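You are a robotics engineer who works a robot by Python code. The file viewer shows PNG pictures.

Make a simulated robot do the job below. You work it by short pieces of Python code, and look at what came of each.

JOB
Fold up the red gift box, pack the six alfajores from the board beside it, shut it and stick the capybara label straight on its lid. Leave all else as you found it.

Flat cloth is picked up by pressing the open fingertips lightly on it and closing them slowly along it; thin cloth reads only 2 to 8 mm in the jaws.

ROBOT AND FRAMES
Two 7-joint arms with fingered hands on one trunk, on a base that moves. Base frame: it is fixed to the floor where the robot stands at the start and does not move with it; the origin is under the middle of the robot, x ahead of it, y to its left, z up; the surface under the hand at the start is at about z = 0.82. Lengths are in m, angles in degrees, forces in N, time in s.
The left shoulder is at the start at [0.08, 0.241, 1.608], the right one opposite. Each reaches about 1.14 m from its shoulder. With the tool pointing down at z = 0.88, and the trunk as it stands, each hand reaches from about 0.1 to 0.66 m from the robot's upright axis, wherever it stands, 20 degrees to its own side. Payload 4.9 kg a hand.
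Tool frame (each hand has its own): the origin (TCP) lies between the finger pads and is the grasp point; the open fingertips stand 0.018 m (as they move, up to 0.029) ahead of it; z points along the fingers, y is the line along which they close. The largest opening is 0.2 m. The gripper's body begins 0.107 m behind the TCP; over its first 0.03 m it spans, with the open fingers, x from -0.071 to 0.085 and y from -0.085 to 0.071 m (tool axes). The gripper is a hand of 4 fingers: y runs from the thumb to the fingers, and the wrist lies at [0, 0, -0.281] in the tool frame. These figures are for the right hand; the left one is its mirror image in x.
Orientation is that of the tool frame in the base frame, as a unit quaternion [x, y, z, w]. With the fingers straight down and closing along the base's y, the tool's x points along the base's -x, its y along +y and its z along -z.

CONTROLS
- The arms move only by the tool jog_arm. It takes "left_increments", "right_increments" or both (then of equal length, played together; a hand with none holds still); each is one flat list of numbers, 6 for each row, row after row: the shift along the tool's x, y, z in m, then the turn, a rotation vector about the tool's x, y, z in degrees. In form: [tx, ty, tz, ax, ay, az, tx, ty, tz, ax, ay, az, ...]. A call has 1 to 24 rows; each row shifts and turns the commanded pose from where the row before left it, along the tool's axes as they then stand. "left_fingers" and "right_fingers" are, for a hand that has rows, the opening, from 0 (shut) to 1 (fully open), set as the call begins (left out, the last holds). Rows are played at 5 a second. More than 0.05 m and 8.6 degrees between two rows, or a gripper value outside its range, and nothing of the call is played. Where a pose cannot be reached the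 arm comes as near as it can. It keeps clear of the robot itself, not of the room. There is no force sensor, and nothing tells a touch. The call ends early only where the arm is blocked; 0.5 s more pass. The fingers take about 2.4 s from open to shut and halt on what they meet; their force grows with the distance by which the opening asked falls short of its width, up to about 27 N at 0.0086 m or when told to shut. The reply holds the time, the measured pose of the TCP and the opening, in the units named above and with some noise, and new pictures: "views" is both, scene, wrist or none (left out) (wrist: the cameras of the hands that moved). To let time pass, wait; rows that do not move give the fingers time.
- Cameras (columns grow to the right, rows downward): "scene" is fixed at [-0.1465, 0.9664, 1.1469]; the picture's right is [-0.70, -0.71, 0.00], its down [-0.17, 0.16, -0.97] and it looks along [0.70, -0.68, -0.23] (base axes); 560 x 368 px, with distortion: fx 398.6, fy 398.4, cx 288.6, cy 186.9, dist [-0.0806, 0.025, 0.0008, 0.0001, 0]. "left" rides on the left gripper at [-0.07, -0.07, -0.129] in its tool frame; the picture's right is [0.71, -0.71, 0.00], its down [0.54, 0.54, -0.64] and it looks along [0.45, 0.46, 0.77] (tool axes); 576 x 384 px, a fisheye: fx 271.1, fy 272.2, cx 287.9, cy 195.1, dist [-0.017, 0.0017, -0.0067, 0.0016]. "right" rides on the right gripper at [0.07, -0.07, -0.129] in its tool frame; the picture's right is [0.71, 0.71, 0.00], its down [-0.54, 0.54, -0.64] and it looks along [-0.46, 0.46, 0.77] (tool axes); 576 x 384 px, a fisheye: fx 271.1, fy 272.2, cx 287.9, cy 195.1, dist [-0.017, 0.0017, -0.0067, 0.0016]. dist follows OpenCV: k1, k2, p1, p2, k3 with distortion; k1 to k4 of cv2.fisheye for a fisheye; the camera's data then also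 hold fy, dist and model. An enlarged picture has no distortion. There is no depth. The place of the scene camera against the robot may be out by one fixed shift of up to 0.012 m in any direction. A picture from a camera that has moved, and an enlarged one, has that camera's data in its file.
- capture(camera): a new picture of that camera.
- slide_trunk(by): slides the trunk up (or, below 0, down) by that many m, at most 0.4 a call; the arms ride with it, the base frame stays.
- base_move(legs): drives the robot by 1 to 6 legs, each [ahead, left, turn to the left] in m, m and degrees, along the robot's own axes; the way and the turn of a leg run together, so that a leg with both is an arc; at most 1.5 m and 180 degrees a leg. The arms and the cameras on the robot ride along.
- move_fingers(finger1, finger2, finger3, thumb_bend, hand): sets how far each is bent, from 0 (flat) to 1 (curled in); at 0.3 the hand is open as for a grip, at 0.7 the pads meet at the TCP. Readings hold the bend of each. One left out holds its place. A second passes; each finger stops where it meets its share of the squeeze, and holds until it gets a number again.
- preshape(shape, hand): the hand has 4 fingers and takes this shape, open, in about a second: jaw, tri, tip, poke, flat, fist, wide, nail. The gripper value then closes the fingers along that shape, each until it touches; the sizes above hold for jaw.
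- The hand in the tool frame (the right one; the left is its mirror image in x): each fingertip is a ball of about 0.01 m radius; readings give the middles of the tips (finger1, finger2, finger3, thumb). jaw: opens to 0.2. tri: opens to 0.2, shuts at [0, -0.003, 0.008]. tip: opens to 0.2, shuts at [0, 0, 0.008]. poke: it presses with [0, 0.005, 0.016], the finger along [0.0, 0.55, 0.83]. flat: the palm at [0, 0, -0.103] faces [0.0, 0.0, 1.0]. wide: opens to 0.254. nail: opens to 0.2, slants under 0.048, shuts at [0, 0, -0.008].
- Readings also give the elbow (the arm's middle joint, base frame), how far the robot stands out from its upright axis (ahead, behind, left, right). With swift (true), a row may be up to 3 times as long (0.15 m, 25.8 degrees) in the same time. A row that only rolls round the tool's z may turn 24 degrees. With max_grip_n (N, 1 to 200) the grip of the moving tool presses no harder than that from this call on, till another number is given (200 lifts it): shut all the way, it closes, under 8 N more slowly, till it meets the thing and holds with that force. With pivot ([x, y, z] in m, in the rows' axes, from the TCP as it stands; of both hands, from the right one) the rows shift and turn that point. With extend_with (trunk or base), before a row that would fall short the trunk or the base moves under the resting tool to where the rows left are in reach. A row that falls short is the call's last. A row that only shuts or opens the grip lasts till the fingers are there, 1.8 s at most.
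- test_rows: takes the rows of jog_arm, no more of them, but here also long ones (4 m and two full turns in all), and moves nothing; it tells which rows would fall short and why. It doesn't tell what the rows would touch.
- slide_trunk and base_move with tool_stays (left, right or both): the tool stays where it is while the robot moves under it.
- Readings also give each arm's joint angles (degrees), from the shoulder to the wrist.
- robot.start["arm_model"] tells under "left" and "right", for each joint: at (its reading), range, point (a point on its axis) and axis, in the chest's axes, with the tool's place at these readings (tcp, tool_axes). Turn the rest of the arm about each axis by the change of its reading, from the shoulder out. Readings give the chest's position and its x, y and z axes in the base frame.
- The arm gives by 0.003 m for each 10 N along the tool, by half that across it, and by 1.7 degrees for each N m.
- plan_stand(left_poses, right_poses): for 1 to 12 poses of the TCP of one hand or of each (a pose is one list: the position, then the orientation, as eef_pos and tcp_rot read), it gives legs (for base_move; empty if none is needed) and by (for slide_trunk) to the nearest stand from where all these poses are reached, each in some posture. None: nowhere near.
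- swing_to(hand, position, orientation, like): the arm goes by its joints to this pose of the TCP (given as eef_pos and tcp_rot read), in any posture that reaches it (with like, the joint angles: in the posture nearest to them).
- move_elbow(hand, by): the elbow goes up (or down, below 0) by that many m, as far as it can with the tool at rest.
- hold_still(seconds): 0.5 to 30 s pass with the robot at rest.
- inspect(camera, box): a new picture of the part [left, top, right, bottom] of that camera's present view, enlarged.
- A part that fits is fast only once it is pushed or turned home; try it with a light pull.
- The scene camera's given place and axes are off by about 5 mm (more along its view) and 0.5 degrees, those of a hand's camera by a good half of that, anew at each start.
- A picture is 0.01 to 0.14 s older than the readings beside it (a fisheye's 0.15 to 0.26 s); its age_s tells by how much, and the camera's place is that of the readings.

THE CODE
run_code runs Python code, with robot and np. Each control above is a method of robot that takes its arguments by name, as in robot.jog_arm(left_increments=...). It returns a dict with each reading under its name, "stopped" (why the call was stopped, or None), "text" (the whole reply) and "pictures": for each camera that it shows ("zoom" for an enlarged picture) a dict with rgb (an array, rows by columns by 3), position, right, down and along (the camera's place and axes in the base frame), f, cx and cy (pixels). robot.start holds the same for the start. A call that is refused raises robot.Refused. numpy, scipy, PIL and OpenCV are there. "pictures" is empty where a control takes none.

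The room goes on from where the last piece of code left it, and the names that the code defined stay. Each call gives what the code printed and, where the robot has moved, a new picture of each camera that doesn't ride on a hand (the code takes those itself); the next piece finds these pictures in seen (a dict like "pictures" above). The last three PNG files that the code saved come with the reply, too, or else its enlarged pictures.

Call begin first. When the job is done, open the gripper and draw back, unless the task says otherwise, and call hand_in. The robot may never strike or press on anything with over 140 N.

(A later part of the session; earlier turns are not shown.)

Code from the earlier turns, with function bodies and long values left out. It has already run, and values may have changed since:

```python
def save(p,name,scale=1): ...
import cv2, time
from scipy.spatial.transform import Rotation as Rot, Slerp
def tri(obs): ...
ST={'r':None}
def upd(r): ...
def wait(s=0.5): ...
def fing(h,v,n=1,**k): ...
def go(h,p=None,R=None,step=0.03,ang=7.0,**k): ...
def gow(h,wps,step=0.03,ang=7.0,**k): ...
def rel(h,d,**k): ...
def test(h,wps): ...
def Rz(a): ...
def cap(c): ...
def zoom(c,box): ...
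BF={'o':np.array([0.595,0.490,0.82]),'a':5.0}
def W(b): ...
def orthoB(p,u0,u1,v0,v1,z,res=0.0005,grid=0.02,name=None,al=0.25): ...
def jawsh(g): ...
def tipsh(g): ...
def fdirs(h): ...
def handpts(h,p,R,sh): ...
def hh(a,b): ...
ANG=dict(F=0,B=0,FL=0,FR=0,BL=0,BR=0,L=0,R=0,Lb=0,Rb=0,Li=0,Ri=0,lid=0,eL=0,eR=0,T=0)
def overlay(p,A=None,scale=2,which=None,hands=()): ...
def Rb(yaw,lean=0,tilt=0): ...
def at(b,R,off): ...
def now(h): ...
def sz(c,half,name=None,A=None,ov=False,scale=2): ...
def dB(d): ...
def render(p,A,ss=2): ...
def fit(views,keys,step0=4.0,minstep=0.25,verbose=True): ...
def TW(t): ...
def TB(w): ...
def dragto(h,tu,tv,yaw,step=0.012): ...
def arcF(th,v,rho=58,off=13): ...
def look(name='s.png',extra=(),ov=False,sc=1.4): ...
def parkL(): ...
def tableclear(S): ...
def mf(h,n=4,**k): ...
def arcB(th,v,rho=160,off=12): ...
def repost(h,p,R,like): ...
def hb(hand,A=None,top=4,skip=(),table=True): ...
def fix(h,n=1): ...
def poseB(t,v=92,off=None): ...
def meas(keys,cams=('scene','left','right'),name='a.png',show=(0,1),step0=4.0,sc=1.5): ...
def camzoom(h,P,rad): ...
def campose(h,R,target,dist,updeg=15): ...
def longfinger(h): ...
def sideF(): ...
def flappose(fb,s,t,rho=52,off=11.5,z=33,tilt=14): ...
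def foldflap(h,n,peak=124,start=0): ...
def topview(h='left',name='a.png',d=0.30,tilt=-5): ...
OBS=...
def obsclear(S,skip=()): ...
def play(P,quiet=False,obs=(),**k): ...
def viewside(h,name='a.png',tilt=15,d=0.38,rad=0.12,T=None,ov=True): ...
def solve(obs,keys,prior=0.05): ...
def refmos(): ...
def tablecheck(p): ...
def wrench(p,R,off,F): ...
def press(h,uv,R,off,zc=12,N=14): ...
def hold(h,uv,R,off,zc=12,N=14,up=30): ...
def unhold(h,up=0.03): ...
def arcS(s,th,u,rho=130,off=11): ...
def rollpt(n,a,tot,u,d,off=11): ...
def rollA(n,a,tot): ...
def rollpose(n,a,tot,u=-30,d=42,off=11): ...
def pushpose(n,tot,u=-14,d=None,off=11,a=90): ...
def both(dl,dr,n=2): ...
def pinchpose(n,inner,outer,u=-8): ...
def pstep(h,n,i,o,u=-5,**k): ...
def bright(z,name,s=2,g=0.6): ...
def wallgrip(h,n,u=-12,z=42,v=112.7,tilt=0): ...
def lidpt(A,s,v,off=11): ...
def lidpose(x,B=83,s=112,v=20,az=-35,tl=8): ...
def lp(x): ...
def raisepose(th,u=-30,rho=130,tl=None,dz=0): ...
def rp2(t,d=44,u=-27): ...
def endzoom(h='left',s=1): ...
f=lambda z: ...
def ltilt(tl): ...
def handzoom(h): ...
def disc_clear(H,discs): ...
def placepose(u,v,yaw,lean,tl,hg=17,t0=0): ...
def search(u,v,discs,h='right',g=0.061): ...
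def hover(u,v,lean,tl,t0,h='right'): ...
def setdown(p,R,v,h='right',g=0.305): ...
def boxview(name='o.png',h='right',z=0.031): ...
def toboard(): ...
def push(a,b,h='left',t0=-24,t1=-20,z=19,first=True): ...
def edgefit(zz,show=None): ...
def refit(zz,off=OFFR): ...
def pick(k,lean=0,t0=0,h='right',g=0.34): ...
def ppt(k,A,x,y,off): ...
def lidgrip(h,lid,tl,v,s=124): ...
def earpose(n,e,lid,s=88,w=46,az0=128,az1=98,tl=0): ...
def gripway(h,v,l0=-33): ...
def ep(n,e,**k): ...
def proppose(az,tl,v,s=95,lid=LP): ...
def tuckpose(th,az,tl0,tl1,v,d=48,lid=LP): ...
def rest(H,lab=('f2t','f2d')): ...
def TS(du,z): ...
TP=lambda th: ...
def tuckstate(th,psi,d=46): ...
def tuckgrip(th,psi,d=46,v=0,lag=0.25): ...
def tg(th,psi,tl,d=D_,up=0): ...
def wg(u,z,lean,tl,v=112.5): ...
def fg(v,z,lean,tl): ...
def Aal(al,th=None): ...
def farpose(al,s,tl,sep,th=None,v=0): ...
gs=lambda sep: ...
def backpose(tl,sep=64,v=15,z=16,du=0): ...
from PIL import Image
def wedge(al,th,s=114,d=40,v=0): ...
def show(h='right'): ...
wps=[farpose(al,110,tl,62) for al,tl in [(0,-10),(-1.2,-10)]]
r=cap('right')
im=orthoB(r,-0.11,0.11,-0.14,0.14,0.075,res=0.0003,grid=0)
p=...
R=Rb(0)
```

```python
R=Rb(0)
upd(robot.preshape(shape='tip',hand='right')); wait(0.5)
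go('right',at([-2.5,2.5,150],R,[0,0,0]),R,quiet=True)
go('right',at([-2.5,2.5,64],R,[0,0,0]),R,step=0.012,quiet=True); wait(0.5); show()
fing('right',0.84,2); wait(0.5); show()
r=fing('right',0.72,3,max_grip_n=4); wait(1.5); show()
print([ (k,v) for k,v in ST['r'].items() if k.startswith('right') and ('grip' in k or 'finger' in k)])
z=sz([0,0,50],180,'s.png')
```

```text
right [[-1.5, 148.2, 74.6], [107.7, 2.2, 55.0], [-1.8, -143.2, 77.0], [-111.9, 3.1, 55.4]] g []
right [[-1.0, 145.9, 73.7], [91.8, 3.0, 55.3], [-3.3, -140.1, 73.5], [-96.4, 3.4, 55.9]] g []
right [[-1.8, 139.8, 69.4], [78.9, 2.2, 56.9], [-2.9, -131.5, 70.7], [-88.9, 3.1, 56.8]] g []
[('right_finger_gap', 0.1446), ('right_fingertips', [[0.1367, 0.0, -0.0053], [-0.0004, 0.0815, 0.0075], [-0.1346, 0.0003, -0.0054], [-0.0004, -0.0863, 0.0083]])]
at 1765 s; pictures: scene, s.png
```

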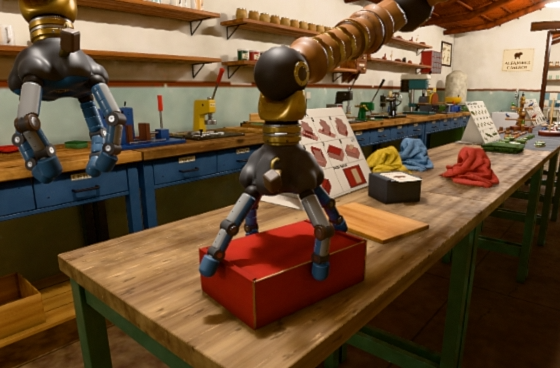

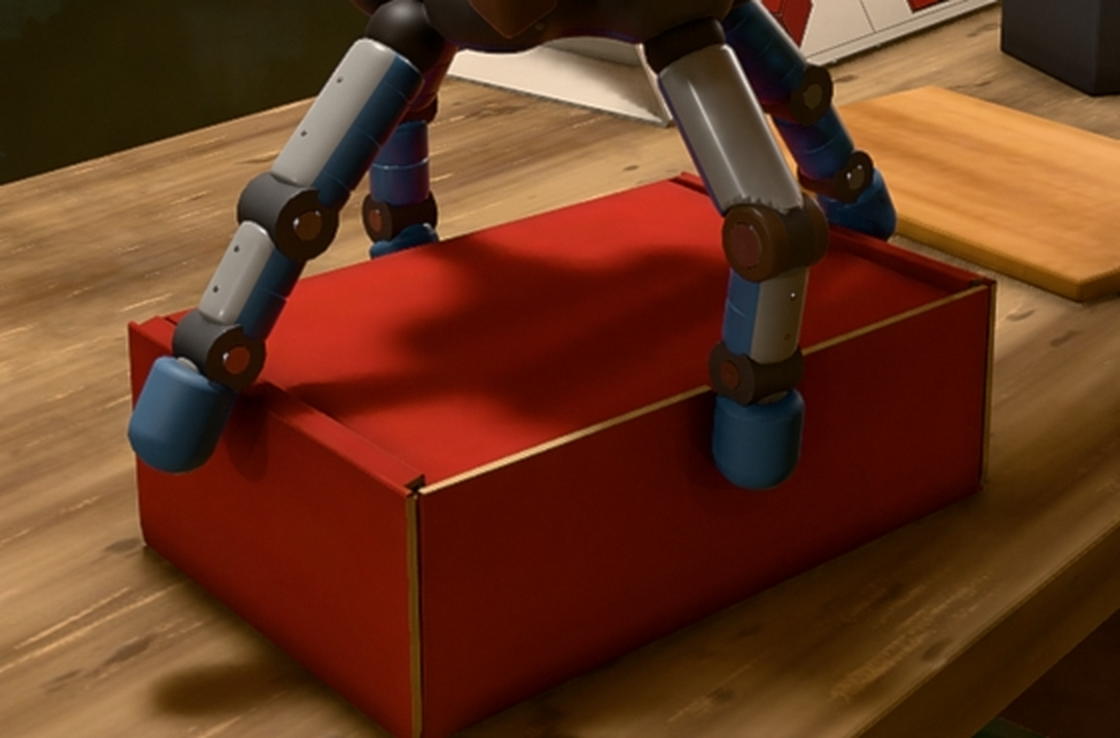

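```python
fing('right',1.0,3,max_grip_n=200); wait(1.0)
rel('right',[0,0,0.12],step=0.015,quiet=True,allow='all')
upd(robot.preshape(shape='jaw',hand='right'))
go('right',at([-40,0,200],Rb(45,0,-15),[0,0,0]),Rb(45,0,-15),quiet=True); wait(1.5)
zz=camzoom('right',W(np.array([0,0,0.075])),0.16)
im=orthoB(zz,-0.11,0.11,-0.14,0.14,0.075,res=0.00025,grid=0.01,al=0.12); Image.fromarray(im).save('o.png')
z=sz([0,0,50],180,'s.png')
```

```text
at 1775 s; pictures: scene, o.png, s.png
```

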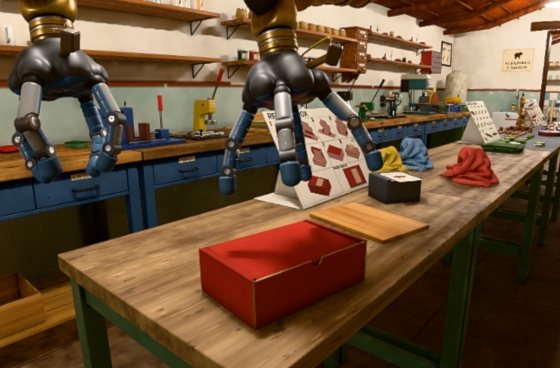

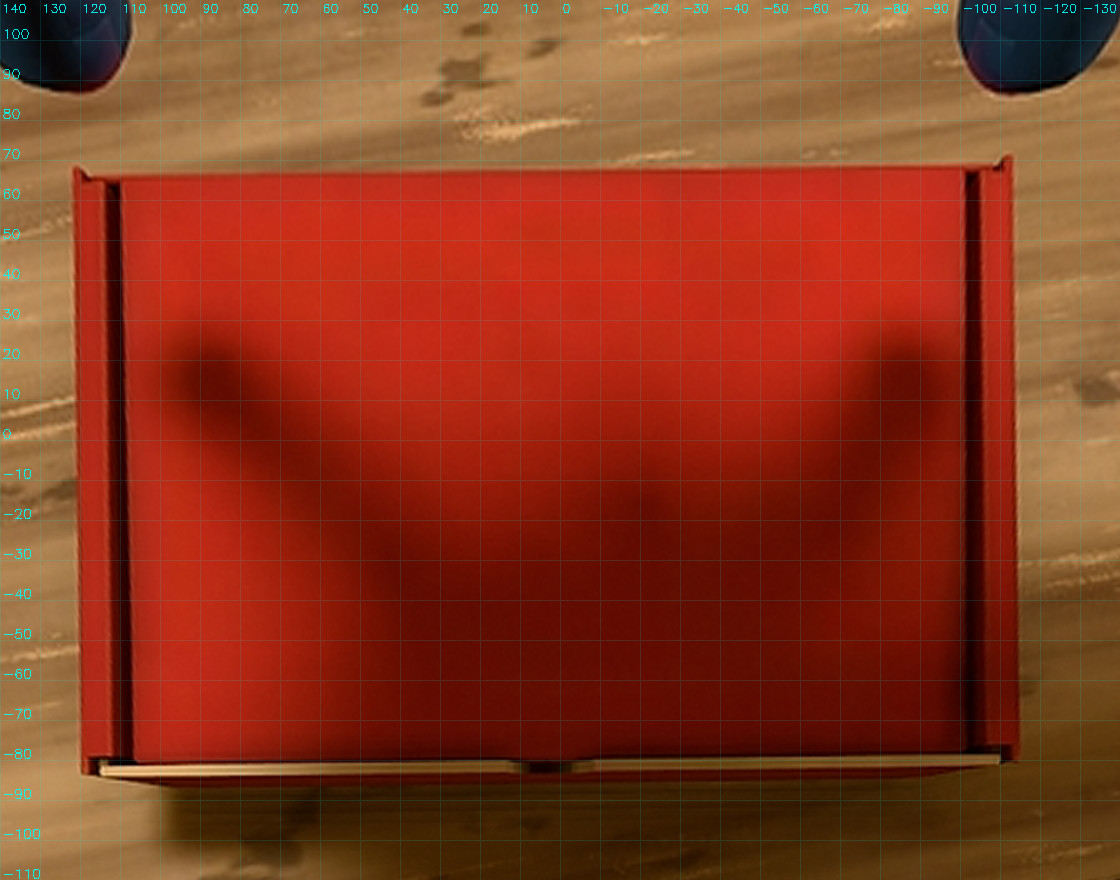

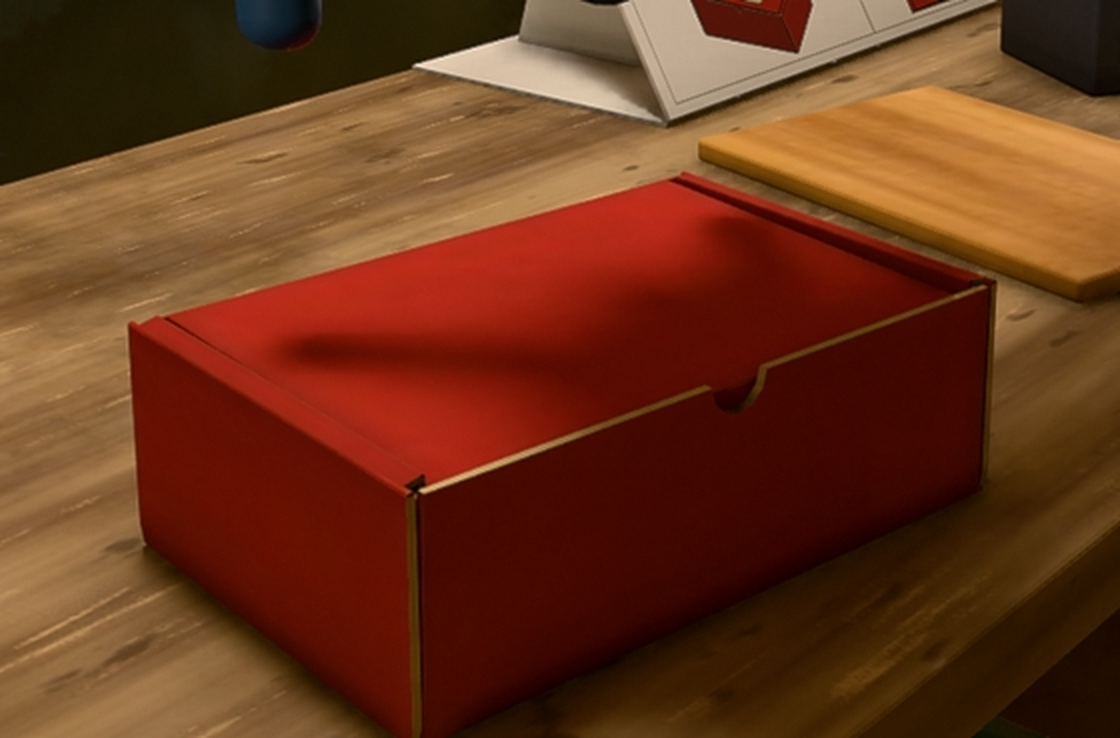

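```python
BF['o']=BF['o']+dB([-6.5,1,0]); BF['a']+=0.7; ANG['F']=91.3; ANG['B']=91; ANG.update(Aal(-1,91))
print(OBS)
print(ST['r']['right_joint angles'])
zc=zoom('scene',[295,160,375,213]); save(zc,'c.png',2)
zd=zoom('scene',[360,160,430,206]); save(zd,'d.png',2)
tgt=np.array([0.44,-0.07,0.9])
for yaw,tilt,lean in [(45,20,0),(90,20,0),(135,0,0),(-135,0,0),(180,10,0),(90,0,0)]:
    R=Rb(yaw,lean,tilt); p=campose('right',R,tgt,0.3)
    print(yaw,tilt,np.round(p,3),test('right',[(p,R)])[:150])
```

```text
{'board': (array([[0.262, 0.097],
       [0.505, 0.065],
       [0.526, 0.232],
       [0.283, 0.263]]), 0.832), 'disp': (array([[ 0.385, -0.105],
       [ 0.44 ,  0.005],
       [ 0.55 , -0.05 ],
       [ 0.495, -0.16 ]]), 0.902)}
[22.3, 72.8, -110.1, 108.7, 81.7, -74.5, 53.7]
45 20 [ 0.364 -0.064  1.024] every row is in reach
right fingertips at the last pose, as now bent (base frame): [[0.298, 0.019, 0.991], [0.443, 0.007, 1.044], [0.431, -0.148, 1.04
90 20 [ 0.371 -0.085  1.027] every row is in reach
right fingertips at the last pose, as now bent (base frame): [[0.267, -0.077, 0.983], [0.379, 0.025, 1.021], [0.474, -0.094, 1.0
135 0 [ 0.438 -0.099  1.043] every row is in reach
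right fingertips at the last pose, as now bent (base frame): [[0.351, -0.17, 1.036], [0.364, -0.015, 1.036], [0.519, -0.028, 1.0
-135 0 [ 0.469 -0.072  1.043] every row is in reach
right fingertips at the last pose, as now bent (base frame): [[0.537, -0.156, 1.035], [0.382, -0.144, 1.036], [0.395, 0.011, 1.0
180 10 [ 0.434 -0.09   1.044] every row is in reach
right fingertips at the last pose, as now bent (base frame): [[0.423, -0.2, 1.037], [0.324, -0.081, 1.018], [0.441, 0.02, 1.037]
90 0 [ 0.418 -0.089  1.043] every row is in reach
right fingertips at the last pose, as now bent (base frame): [[0.306, -0.08, 1.036], [0.424, 0.021, 1.036], [0.525, -0.098, 1.03
at 1775 s; pictures: scene, c.png, d.png
```

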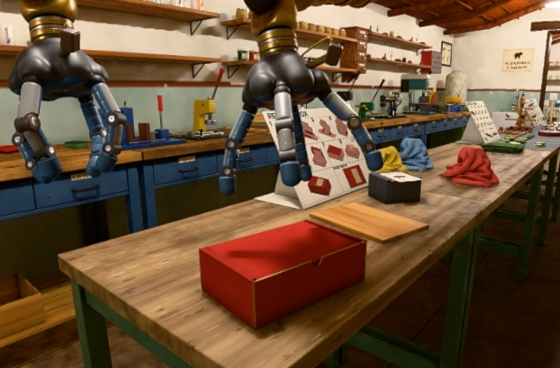

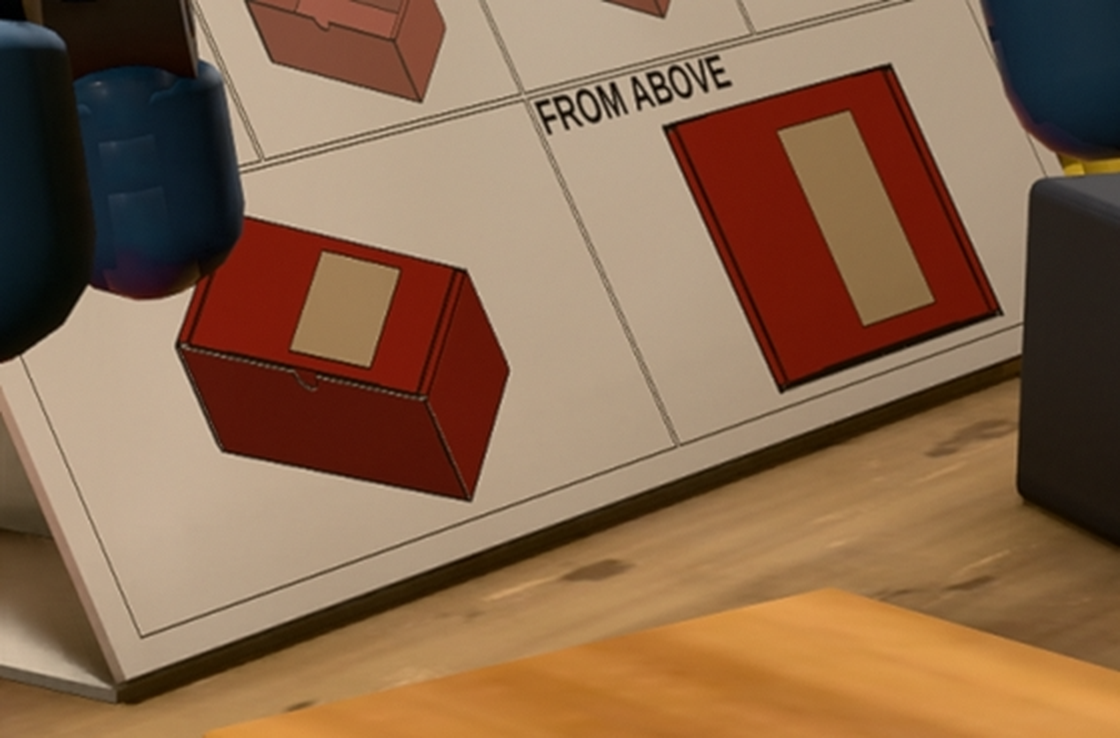

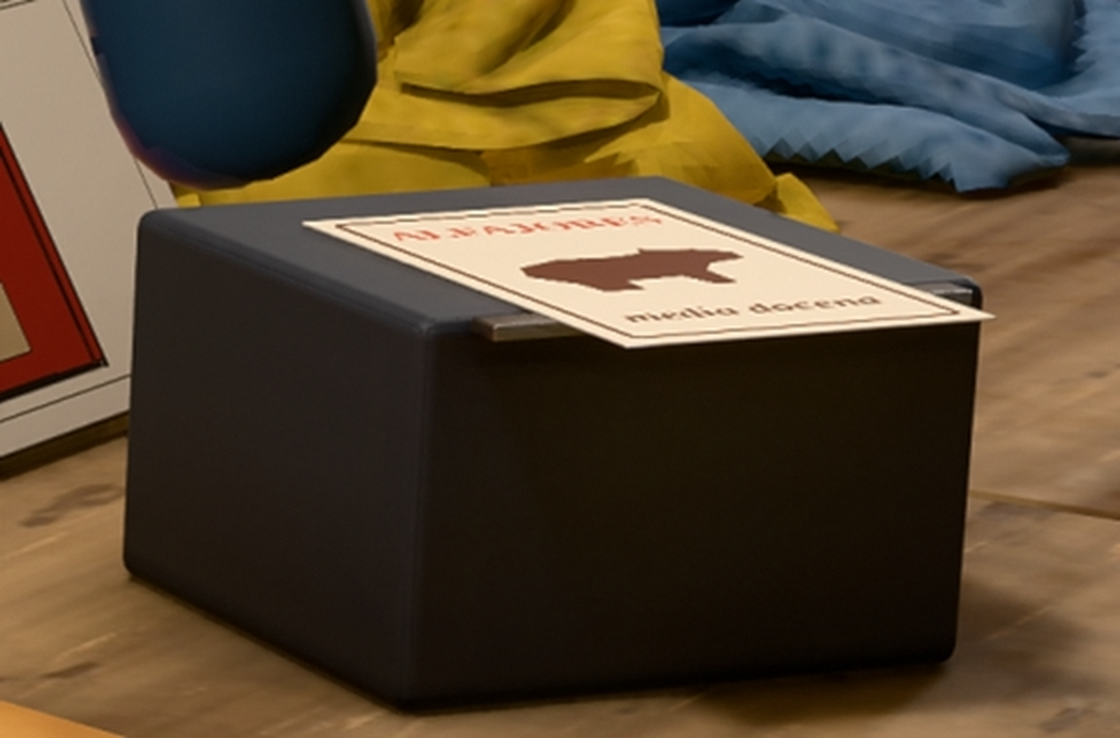

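```python
R=Rb(45,0,25); p=np.array([0.36,0.03,1.04])
print(test('right',[(np.array([0.33,0.3,1.05]),Rb(45,0,0)),(p,R)])[:200])
gow('right',[(np.array([0.33,0.3,1.05]),Rb(45,0,0)),(p,R)]); wait(1.0)
r=cap('right'); save(r,'r.png',2)
zc=zoom('scene',[265,100,385,215]); save(zc,'c.png',2)
```

```text
every row is in reach
right fingertips at the last pose, as now bent (base frame): [[0.297, 0.113, 1.001], [0.438, 0.102, 1.066], [0.425, -0.053, 1.066], [0.285, -0.042, 1.001]]
right at [0.3572 0.0296 1.0399] err mm [-2.8 -0.4 -0.1] deg 0.2
at 1781 s; pictures: scene, r.png, c.png
```

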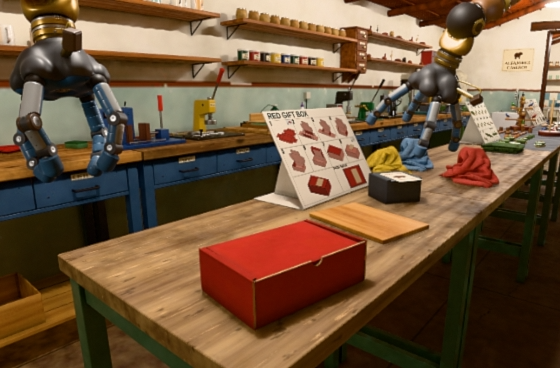

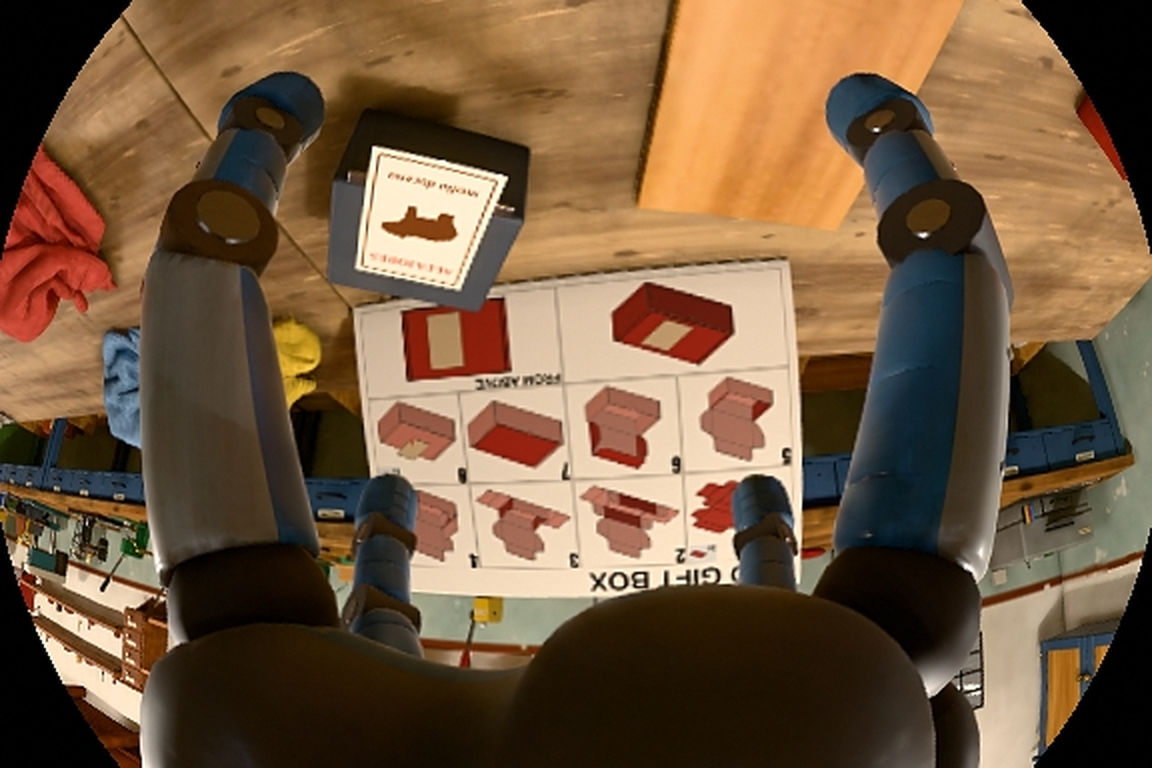

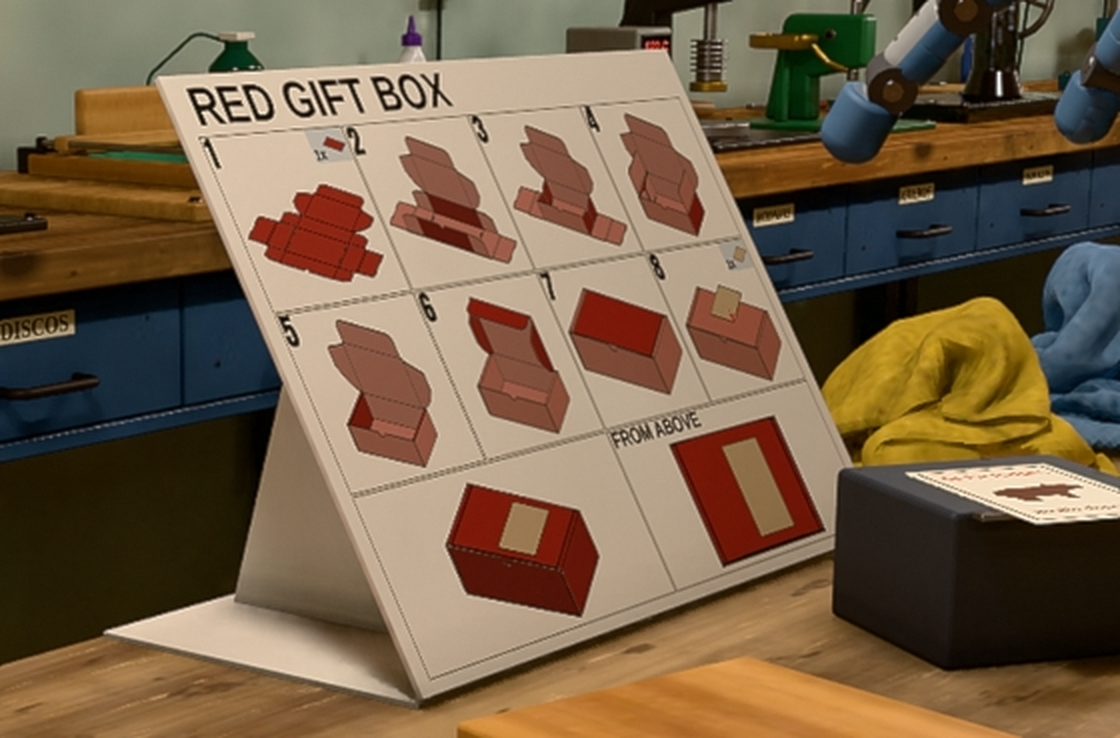

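```python
Hm=cv2.getPerspectiveTransform(np.float32([[664,125],[891,63],[1002,315],[781,393]]),np.float32([[76,117.3],[76,-117.3],[-76,-117.3],[-76,117.3]]))
Lc=cv2.perspectiveTransform(np.float32([[[778,130],[850,110],[935,302],[864,326]]]),Hm)[0]; print(Lc,Lc.mean(0))
z8=zoom('right',[180,140,290,250]); Image.fromarray(z8['rgb']).rotate(180).resize((900,900),Image.BICUBIC).save('c.png')
D1=zoom('right',[155,45,275,165]); save(D1,'d.png',2); print(D1['rgb'].shape)
DS=zoom('scene',[362,165,428,208]); save(DS,'ds.png',2)
```

```text
[[ 57.1357  17.5772]
 [ 56.9466 -57.766 ]
 [-57.2159 -58.345 ]
 [-57.0458  17.4896]] [ -0.0448 -20.2611]
(576, 576, 3)
at 1781 s; pictures: c.png, d.png, ds.png
```

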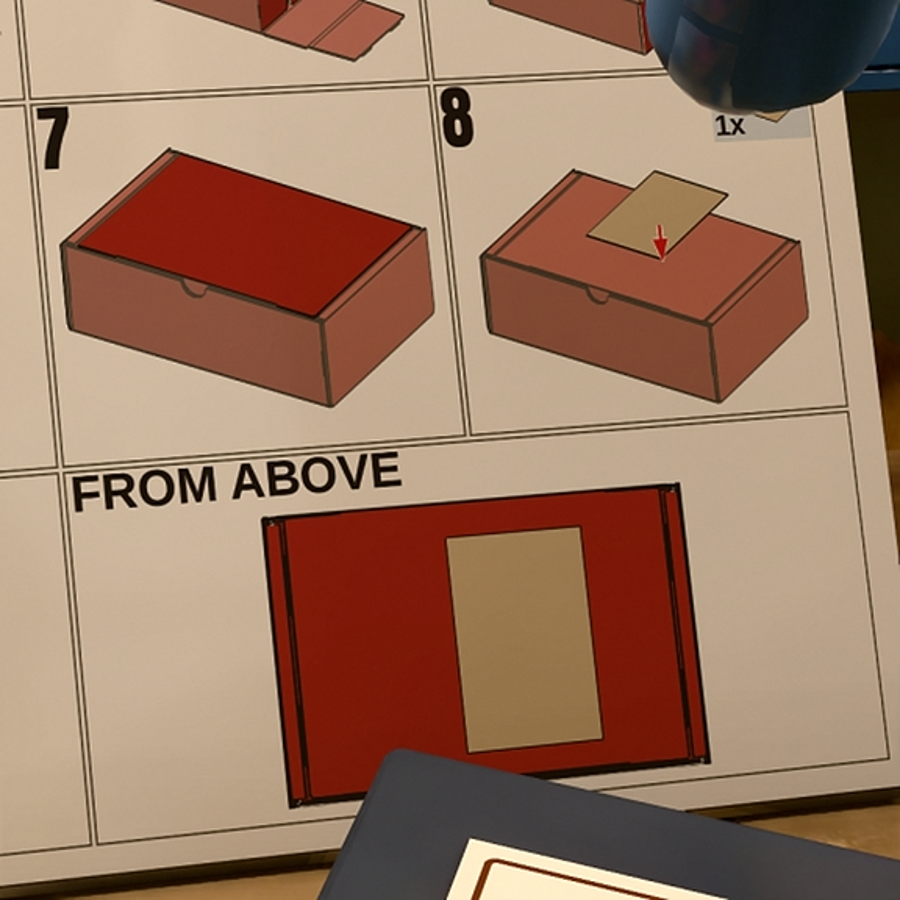

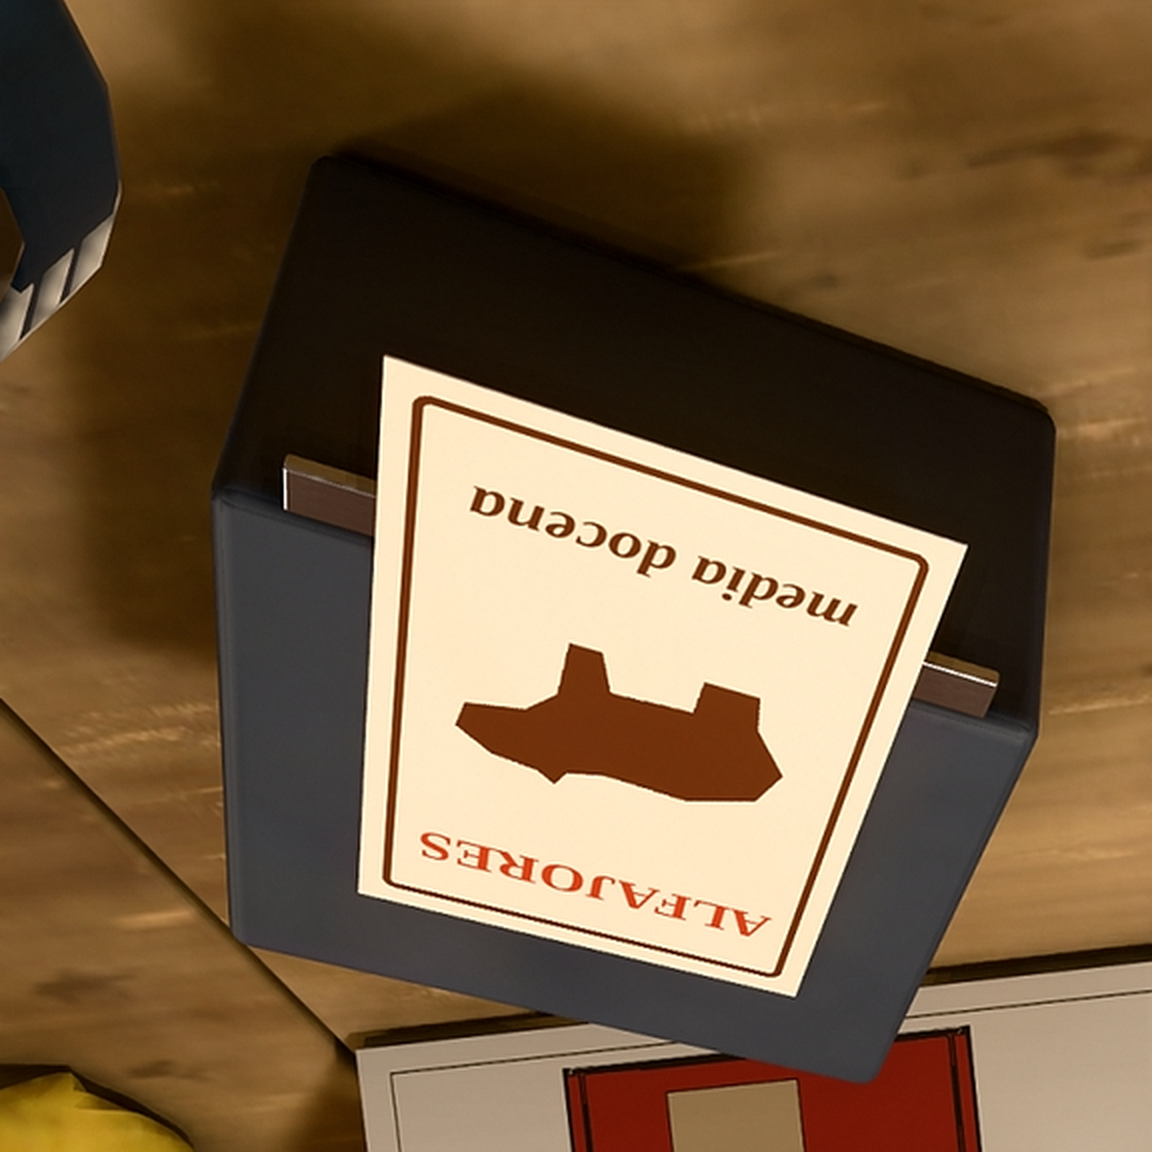

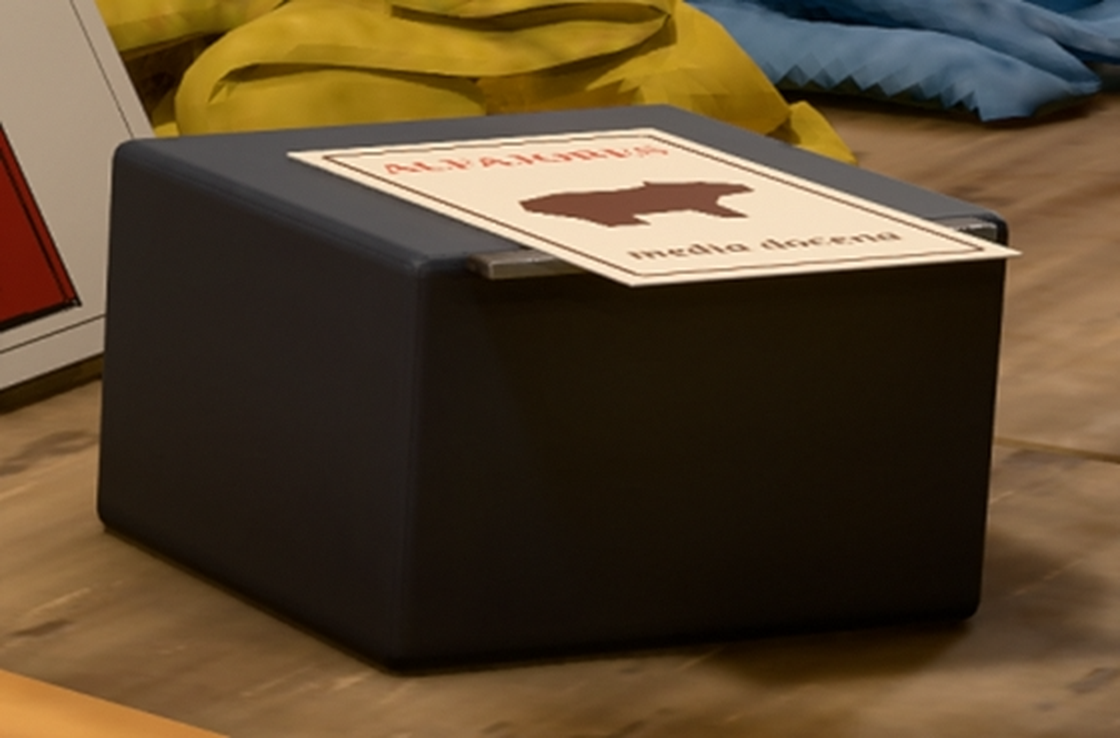

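```python
def px(u,v,s=2): return ((u+0.5)/s-0.5,(v+0.5)/s-0.5)
P1=dict(A=(385,355),B=(967,545),C=(796,996),D=(359,892),lr=(286,468),ll=(997,685))
PS_=dict(A=(1021,253),B=(631,287),C=(288,154),D=(654,128),lr=(997,224),ll=(490,266))
for k in P1:
    print(k,*tri([(D1,*px(*P1[k])),(DS,*px(*PS_[k]))]))
R=Rb(20,-27,-12); p=campose('right',R,np.array([0.44,-0.065,0.897]),0.27); print(p)
go('right',p,R); wait(1.0)
D2=camzoom('right',np.array([0.44,-0.065,0.897]),0.10); save(D2,'d.png',2)
```

```text
A [ 0.379  -0.0782  0.8947] [array([0.1, 0.1]), array([0.1, 0. ])]
B [ 0.4136 -0.0104  0.8942] [array([-0.6, -1.6]), array([-1. , -0.9])]
C [ 0.5148 -0.063   0.8946] [array([-0.8, -2.4]), array([-1.6, -2. ])]
D [ 0.48   -0.1311  0.8947] [array([-1.1, -2.2]), array([-1.6, -1.5])]
lr [ 0.3949 -0.0998  0.8941] [array([-0.5, -0.9]), array([-0.6, -0.4])]
ll [ 0.4409 -0.0112  0.8933] [array([-0.7, -1.9]), array([-1.2, -1.2])]
[ 0.4469 -0.0699  1.0135]
right at [ 0.4433 -0.0702  1.0154] err mm [-3.6 -0.3  1.9] deg 0.6
at 1784 s; pictures: scene, d.png
```

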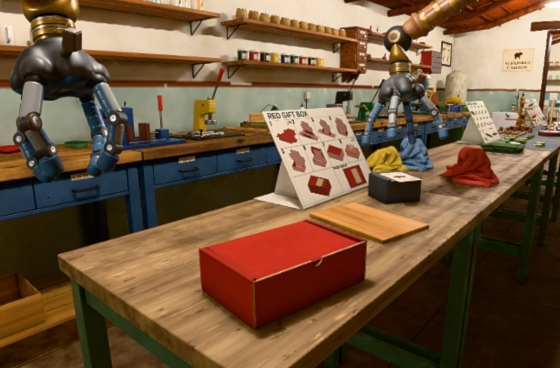

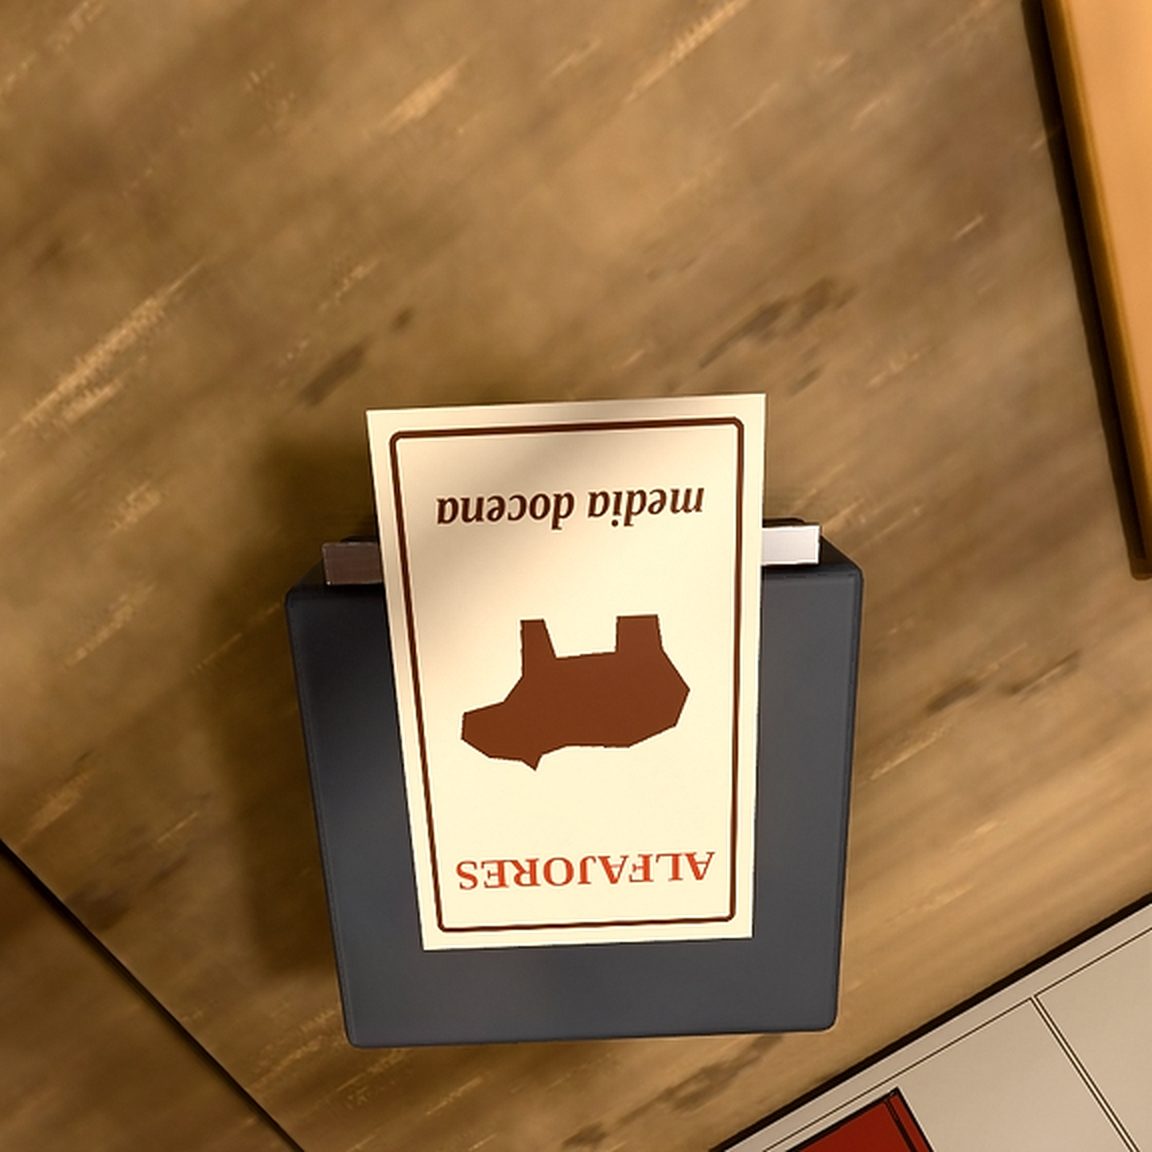

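```python
P2=dict(A=(366,410),B=(766,393),C=(752,937),D=(423,950),lr=(324,543),ll=(819,526))
LB={}
for k in P1:
    X,e=tri([(D1,*px(*P1[k])),(D2,*px(*P2[k]))]); X3,e3=tri([(D1,*px(*P1[k])),(D2,*px(*P2[k])),(DS,*px(*PS_[k]))]); LB[k]=X3
    print(k,X,e,X3)
Ln=(LB['A']+LB['B'])/2; Lf=(LB['C']+LB['D'])/2; La=np.degrees(np.arctan2(*(Lf-Ln)[[1,0]])); ex=Rz(La).apply([1,0,0]); ey=Rz(La).apply([0,1,0])
print(Ln,Lf,La,np.linalg.norm(Lf-Ln),np.linalg.norm(LB['A']-LB['B']),'lip',((LB['lr']+LB['ll'])/2-Ln)@ex)
def Rh(az,pitch,roll):
    """fingers along azimuth az (world), pitched down; roll 0: tool y up"""
    z=Rz(az).apply([np.cos(np.radians(pitch)),0,-np.sin(np.radians(pitch))]); x=Rz(az).apply([0,1,0]); y=np.cross(z,x)
    return Rot.from_matrix(np.c_[x,y,z])*Rz(roll)
print(fdirs('right'),fdirs('left'))
for h in ('right','left'):
  for roll in (45,135,-135,-45):
    R=Rh(La,10,roll); p=Ln+ex*0.010-R.apply([0,0,0.008]); s=1 if h=='right' else -1
    H=handpts(h,p,R,jawsh(0.03)); print(h,roll,'cam',np.round(R.apply([0.07*s,-0.07,0]),2),'table',round(tableclear(H[0])),obsclear(H[0],('disp',)) , robot.plan_stand(**{h+'_poses':[list(p)+list(R.as_quat())]})['text'][:200])
```

```text
A [ 0.3785 -0.0775  0.8955] [array([1.3, 0.3]), array([-0.8,  0. ])] [ 0.3787 -0.0776  0.895 ]
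B [ 0.4137 -0.0098  0.895 ] [array([1.4, 0.5]), array([-1.1,  0.1])] [ 0.4136 -0.0099  0.8944]
C [ 0.515  -0.0623  0.8957] [array([0.8, 0.2]), array([-0.7,  0. ])] [ 0.515  -0.0626  0.8947]
D [ 0.4799 -0.1301  0.8959] [array([0.9, 0.1]), array([-0.6,  0.1])] [ 0.48   -0.1306  0.8948]
lr [ 0.3944 -0.0985  0.8953] [array([2. , 0.4]), array([-1.3,  0.1])] [ 0.3945 -0.0988  0.8945]
ll [ 0.4408 -0.0108  0.8943] [array([0.5, 0.2]), array([-0.4,  0. ])] [ 0.4408 -0.0109  0.8935]
[ 0.3961 -0.0438  0.8947] [ 0.4975 -0.0966  0.8948] -27.54289939368863 0.11433248723958479 0.07611484466566257 lip 0.02422269290298164
[[ 1.  0.  0.]
 [ 0.  1.  0.]
 [-1.  0.  0.]
 [ 0. -1.  0.]] [[-1.  0.  0.]
 [ 0.  1.  0.]
 [ 1.  0.  0.]
 [ 0. -1.  0.]]
right 45 cam [ 0.05  0.09 -0.  ] table 26 (45, 'board') legs: []
by: 0.0
right 135 cam [ 0.02 -0.01  0.1 ] table 26 (45, 'board') legs: []
by: 0.0
right -135 cam [-0.05 -0.09 -0.  ] table 26 (45, 'board') legs: []
by: 0.0
right -45 cam [-0.02  0.01 -0.1 ] table -22 (45, 'board') legs: []
by: 0.0
left 45 cam [-0.02  0.01 -0.1 ] table -22 (45, 'board') legs: [[0.0, -0.075, 0.0]]
by: -0.3
left 135 cam [0.05 0.09 0.  ] table 26 (45, 'board') legs: [[0.0, -0.075, 0.0]]
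by: -0.3
left -135 cam [ 0.02 -0.01  0.1 ] table 26 (45, 'board') legs: [[0.0, -0.075, 0.0]]
by: -0.3
left -45 cam [-0.05 -0.09 -0.  ] table 26 (45, 'board') legs: [[0.0, -0.075, 0.0]]
by: -0.3
at 1784 s; pictures: scene
```

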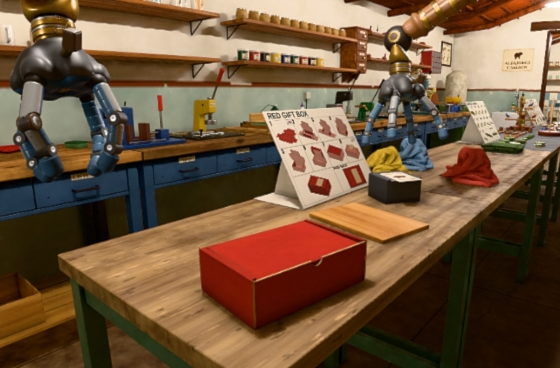

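```python
print(ST['r'].keys())
for pitch in (8,10,12,14,16,18,20):
    R=Rh(BF['a'],pitch,135); far=np.array([57,-20.3,74.5]); pin=far+104*np.array([-np.cos(np.radians(pitch)),0,np.sin(np.radians(pitch))])
    p=at(pin,R,[0,0,0.008]); print(pitch,np.round(pin),hb(handpts('right',p,R,jawsh(0.008)),top=2),hb(handpts('right',p,R,jawsh(0.02)),top=2))
pitch=15;R=Rh(BF['a'],pitch,135); pin=far+104*np.array([-np.cos(np.radians(pitch)),0,np.sin(np.radians(pitch))]); pR=at(pin,R,[0,0,0.008]); RR=R
RL=Rb(-45); pL=at([51+25,-20.3,86],RL,[0,0,0.008])
print(hh(handpts('right',pR,RR,jawsh(0.008)),handpts('left',pL,RL,jawsh(gs(50)*0.2))))
P=lambda p,R:[float(x) for x in list(p)+list(R.as_quat())]
print(robot.plan_stand(right_poses=[P(pR,RR),P(pR+dB([-60,0,20]),RR),P(pR+dB([0,0,80]),RR)],left_poses=[P(pL,RL),P(pL+dB([0,0,80]),RL),P(pL+dB([-80,0,0]),RL)])['text'])
print(robot.plan_stand(right_poses=[P(pR,RR),P(pR+dB([-60,0,20]),RR),P(pR+dB([0,0,80]),RR)])['text'])
print(ST['r']['text'][:1500])
```

```text
dict_keys(['stopped', 'text', 'time', 'left_eef_pos', 'left_tcp_rot', 'left_finger_gap', 'left_shape', 'left_bend', 'left_fingertips', 'left_joint angles', 'left_elbow', 'right_eef_pos', 'right_tcp_rot', 'right_finger_gap', 'right_shape', 'right_bend', 'right_fingertips', 'right_joint angles', 'right_elbow', 'trunk travel left (down, up)', 'robot x, y, heading', 'stands out', 'chest position', 'chest axes', 'pictures'])
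8 [-46. -20.  89.] [(-10, 'T', 'f2d'), (-10, 'lid', 'f2d')] [(-14, 'lid', 'f2d'), (-11, 'T', 'f3d')]
10 [-45. -20.  93.] [(-8, 'F', 'f2m'), (-6, 'T', 'f2d')] [(-9, 'F', 'f2d'), (-9, 'T', 'f2d')]
12 [-45. -20.  96.] [(-5, 'F', 'f2m'), (-2, 'lid', 'f2d')] [(-7, 'F', 'f3d'), (-5, 'T', 'f3d')]
14 [-44. -20. 100.] [(-2, 'F', 'f3m'), (2, 'T', 'f3m')] [(-4, 'F', 'f3m'), (-1, 'lid', 'f2d')]
16 [-43. -20. 103.] [(3, 'F', 'f2m'), (7, 'T', 'f2m')] [(0, 'F', 'f2m'), (3, 'lid', 'f2d')]
18 [-42. -20. 107.] [(7, 'F', 'f2m'), (11, 'T', 'f2m')] [(5, 'F', 'f2m'), (7, 'lid', 'f2d')]
20 [-41. -20. 110.] [(12, 'F', 'f2m'), (15, 'T', 'f2m')] [(9, 'F', 'f2m'), (11, 'lid', 'f2d')]
(60, 'f4t', 'f4m')
legs: [[-0.075, 0.0, 0.0]]
by: 0.0
legs: [[-0.075, 0.0, 0.0]]
by: 0.0
time: 1783.8
left_eef_pos: [0.4775, 0.7957, 1.0407]
left_tcp_rot: [0.932, 0.337, -0.119, -0.057]
left_finger_gap: 0.0693
left_shape: jaw
left_bend: [0.56, 0.56, 0.56, 0.56]
left_fingertips: [[-0.0453, -0.0002, 0.0092], [0.0, 0.0444, 0.0082], [0.0447, -0.0008, 0.0083], [-0.0005, -0.0448, 0.0087]]
left_joint angles: [36.3, 92.0, -123.8, 82.2, 106.1, -69.7, -16.0]
left_elbow: [0.2449, 0.9734, 1.5356]
right_eef_pos: [0.4444, -0.0713, 1.0138]
right_tcp_rot: [0.604, 0.79, -0.01, -0.107]
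right_finger_gap: 0.1999
right_shape: jaw
right_bend: [0.3, 0.3, 0.3, 0.3]
right_fingertips: [[0.1103, -0.0003, 0.0084], [0.0, 0.1091, 0.008], [-0.1102, -0.0003, 0.0079], [-0.0005, -0.1104, 0.0085]]
right_joint angles: [70.6, 89.2, -123.1, 84.1, 103.2, -65.0, -2.3]
right_elbow: [0.1446, -0.17, 1.5154]
trunk travel left (down, up): [-0.56, 0.28]
robot x, y, heading: [-0.1744, 0.4547, 5.2]
stands out: [0.816, 0.3, 0.569, 0.729]
chest position: [-0.164, 0.4537, 1.5426]
chest axes: [[0.996, 0.0887, -0.0047], [-0.0887, 0.9961, 0.0012], [0.0048, -0.0007, 1.0]]
at 1784 s; pictures: scene
```

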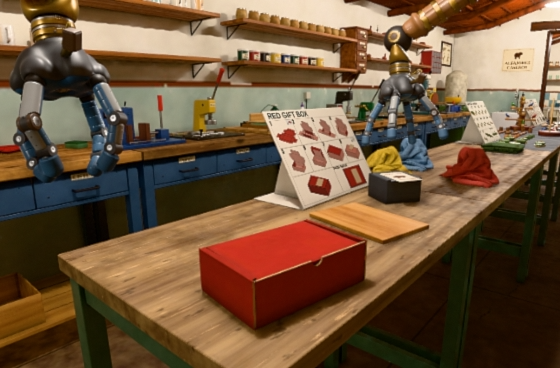

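```python
pitch=18;RR=Rh(BF['a'],pitch,135); pin=far+104*np.array([-np.cos(np.radians(pitch)),0,np.sin(np.radians(pitch))]); pR=at(pin,RR,[0,0,0.008])
RG=Rh(La,5,135); pG=Ln+ex*0.010-RG.apply([0,0,0.008])
print('table',tableclear(handpts('right',pG,RG,jawsh(0.04))[0]),obsclear(handpts('right',pG-ex*0.06,RG,jawsh(0.04))[0],('disp',)))
print(robot.plan_stand(right_poses=[P(pR,RR),P(pR+dB([-70,0,20]),RR),P(pR+dB([0,0,80]),RR),P(pG,RG),P(pG-ex*0.08,RG),P(pG-ex*0.08+[0,0,0.1],RG)],left_poses=[P(pL,RL),P(pL+dB([0,0,80]),RL),P(pL+dB([-80,0,0]),RL)])['text'])
R=Rb(45,0,-25); go('right',np.array([0.22,-0.02,1.08]),R); wait(0.5)
r=cap('right'); save(r,'r.png',2); l=cap('left'); save(l,'l.png',2)
```

```text
table 15.120569621530542 (27, 'board')
legs: [[0.0, -0.075, 0.0]]
by: 0.0
right at [ 0.2164 -0.0196  1.0813] err mm [-3.6  0.4  1.3] deg 0.4
at 1787 s; pictures: scene, r.png, l.png
```

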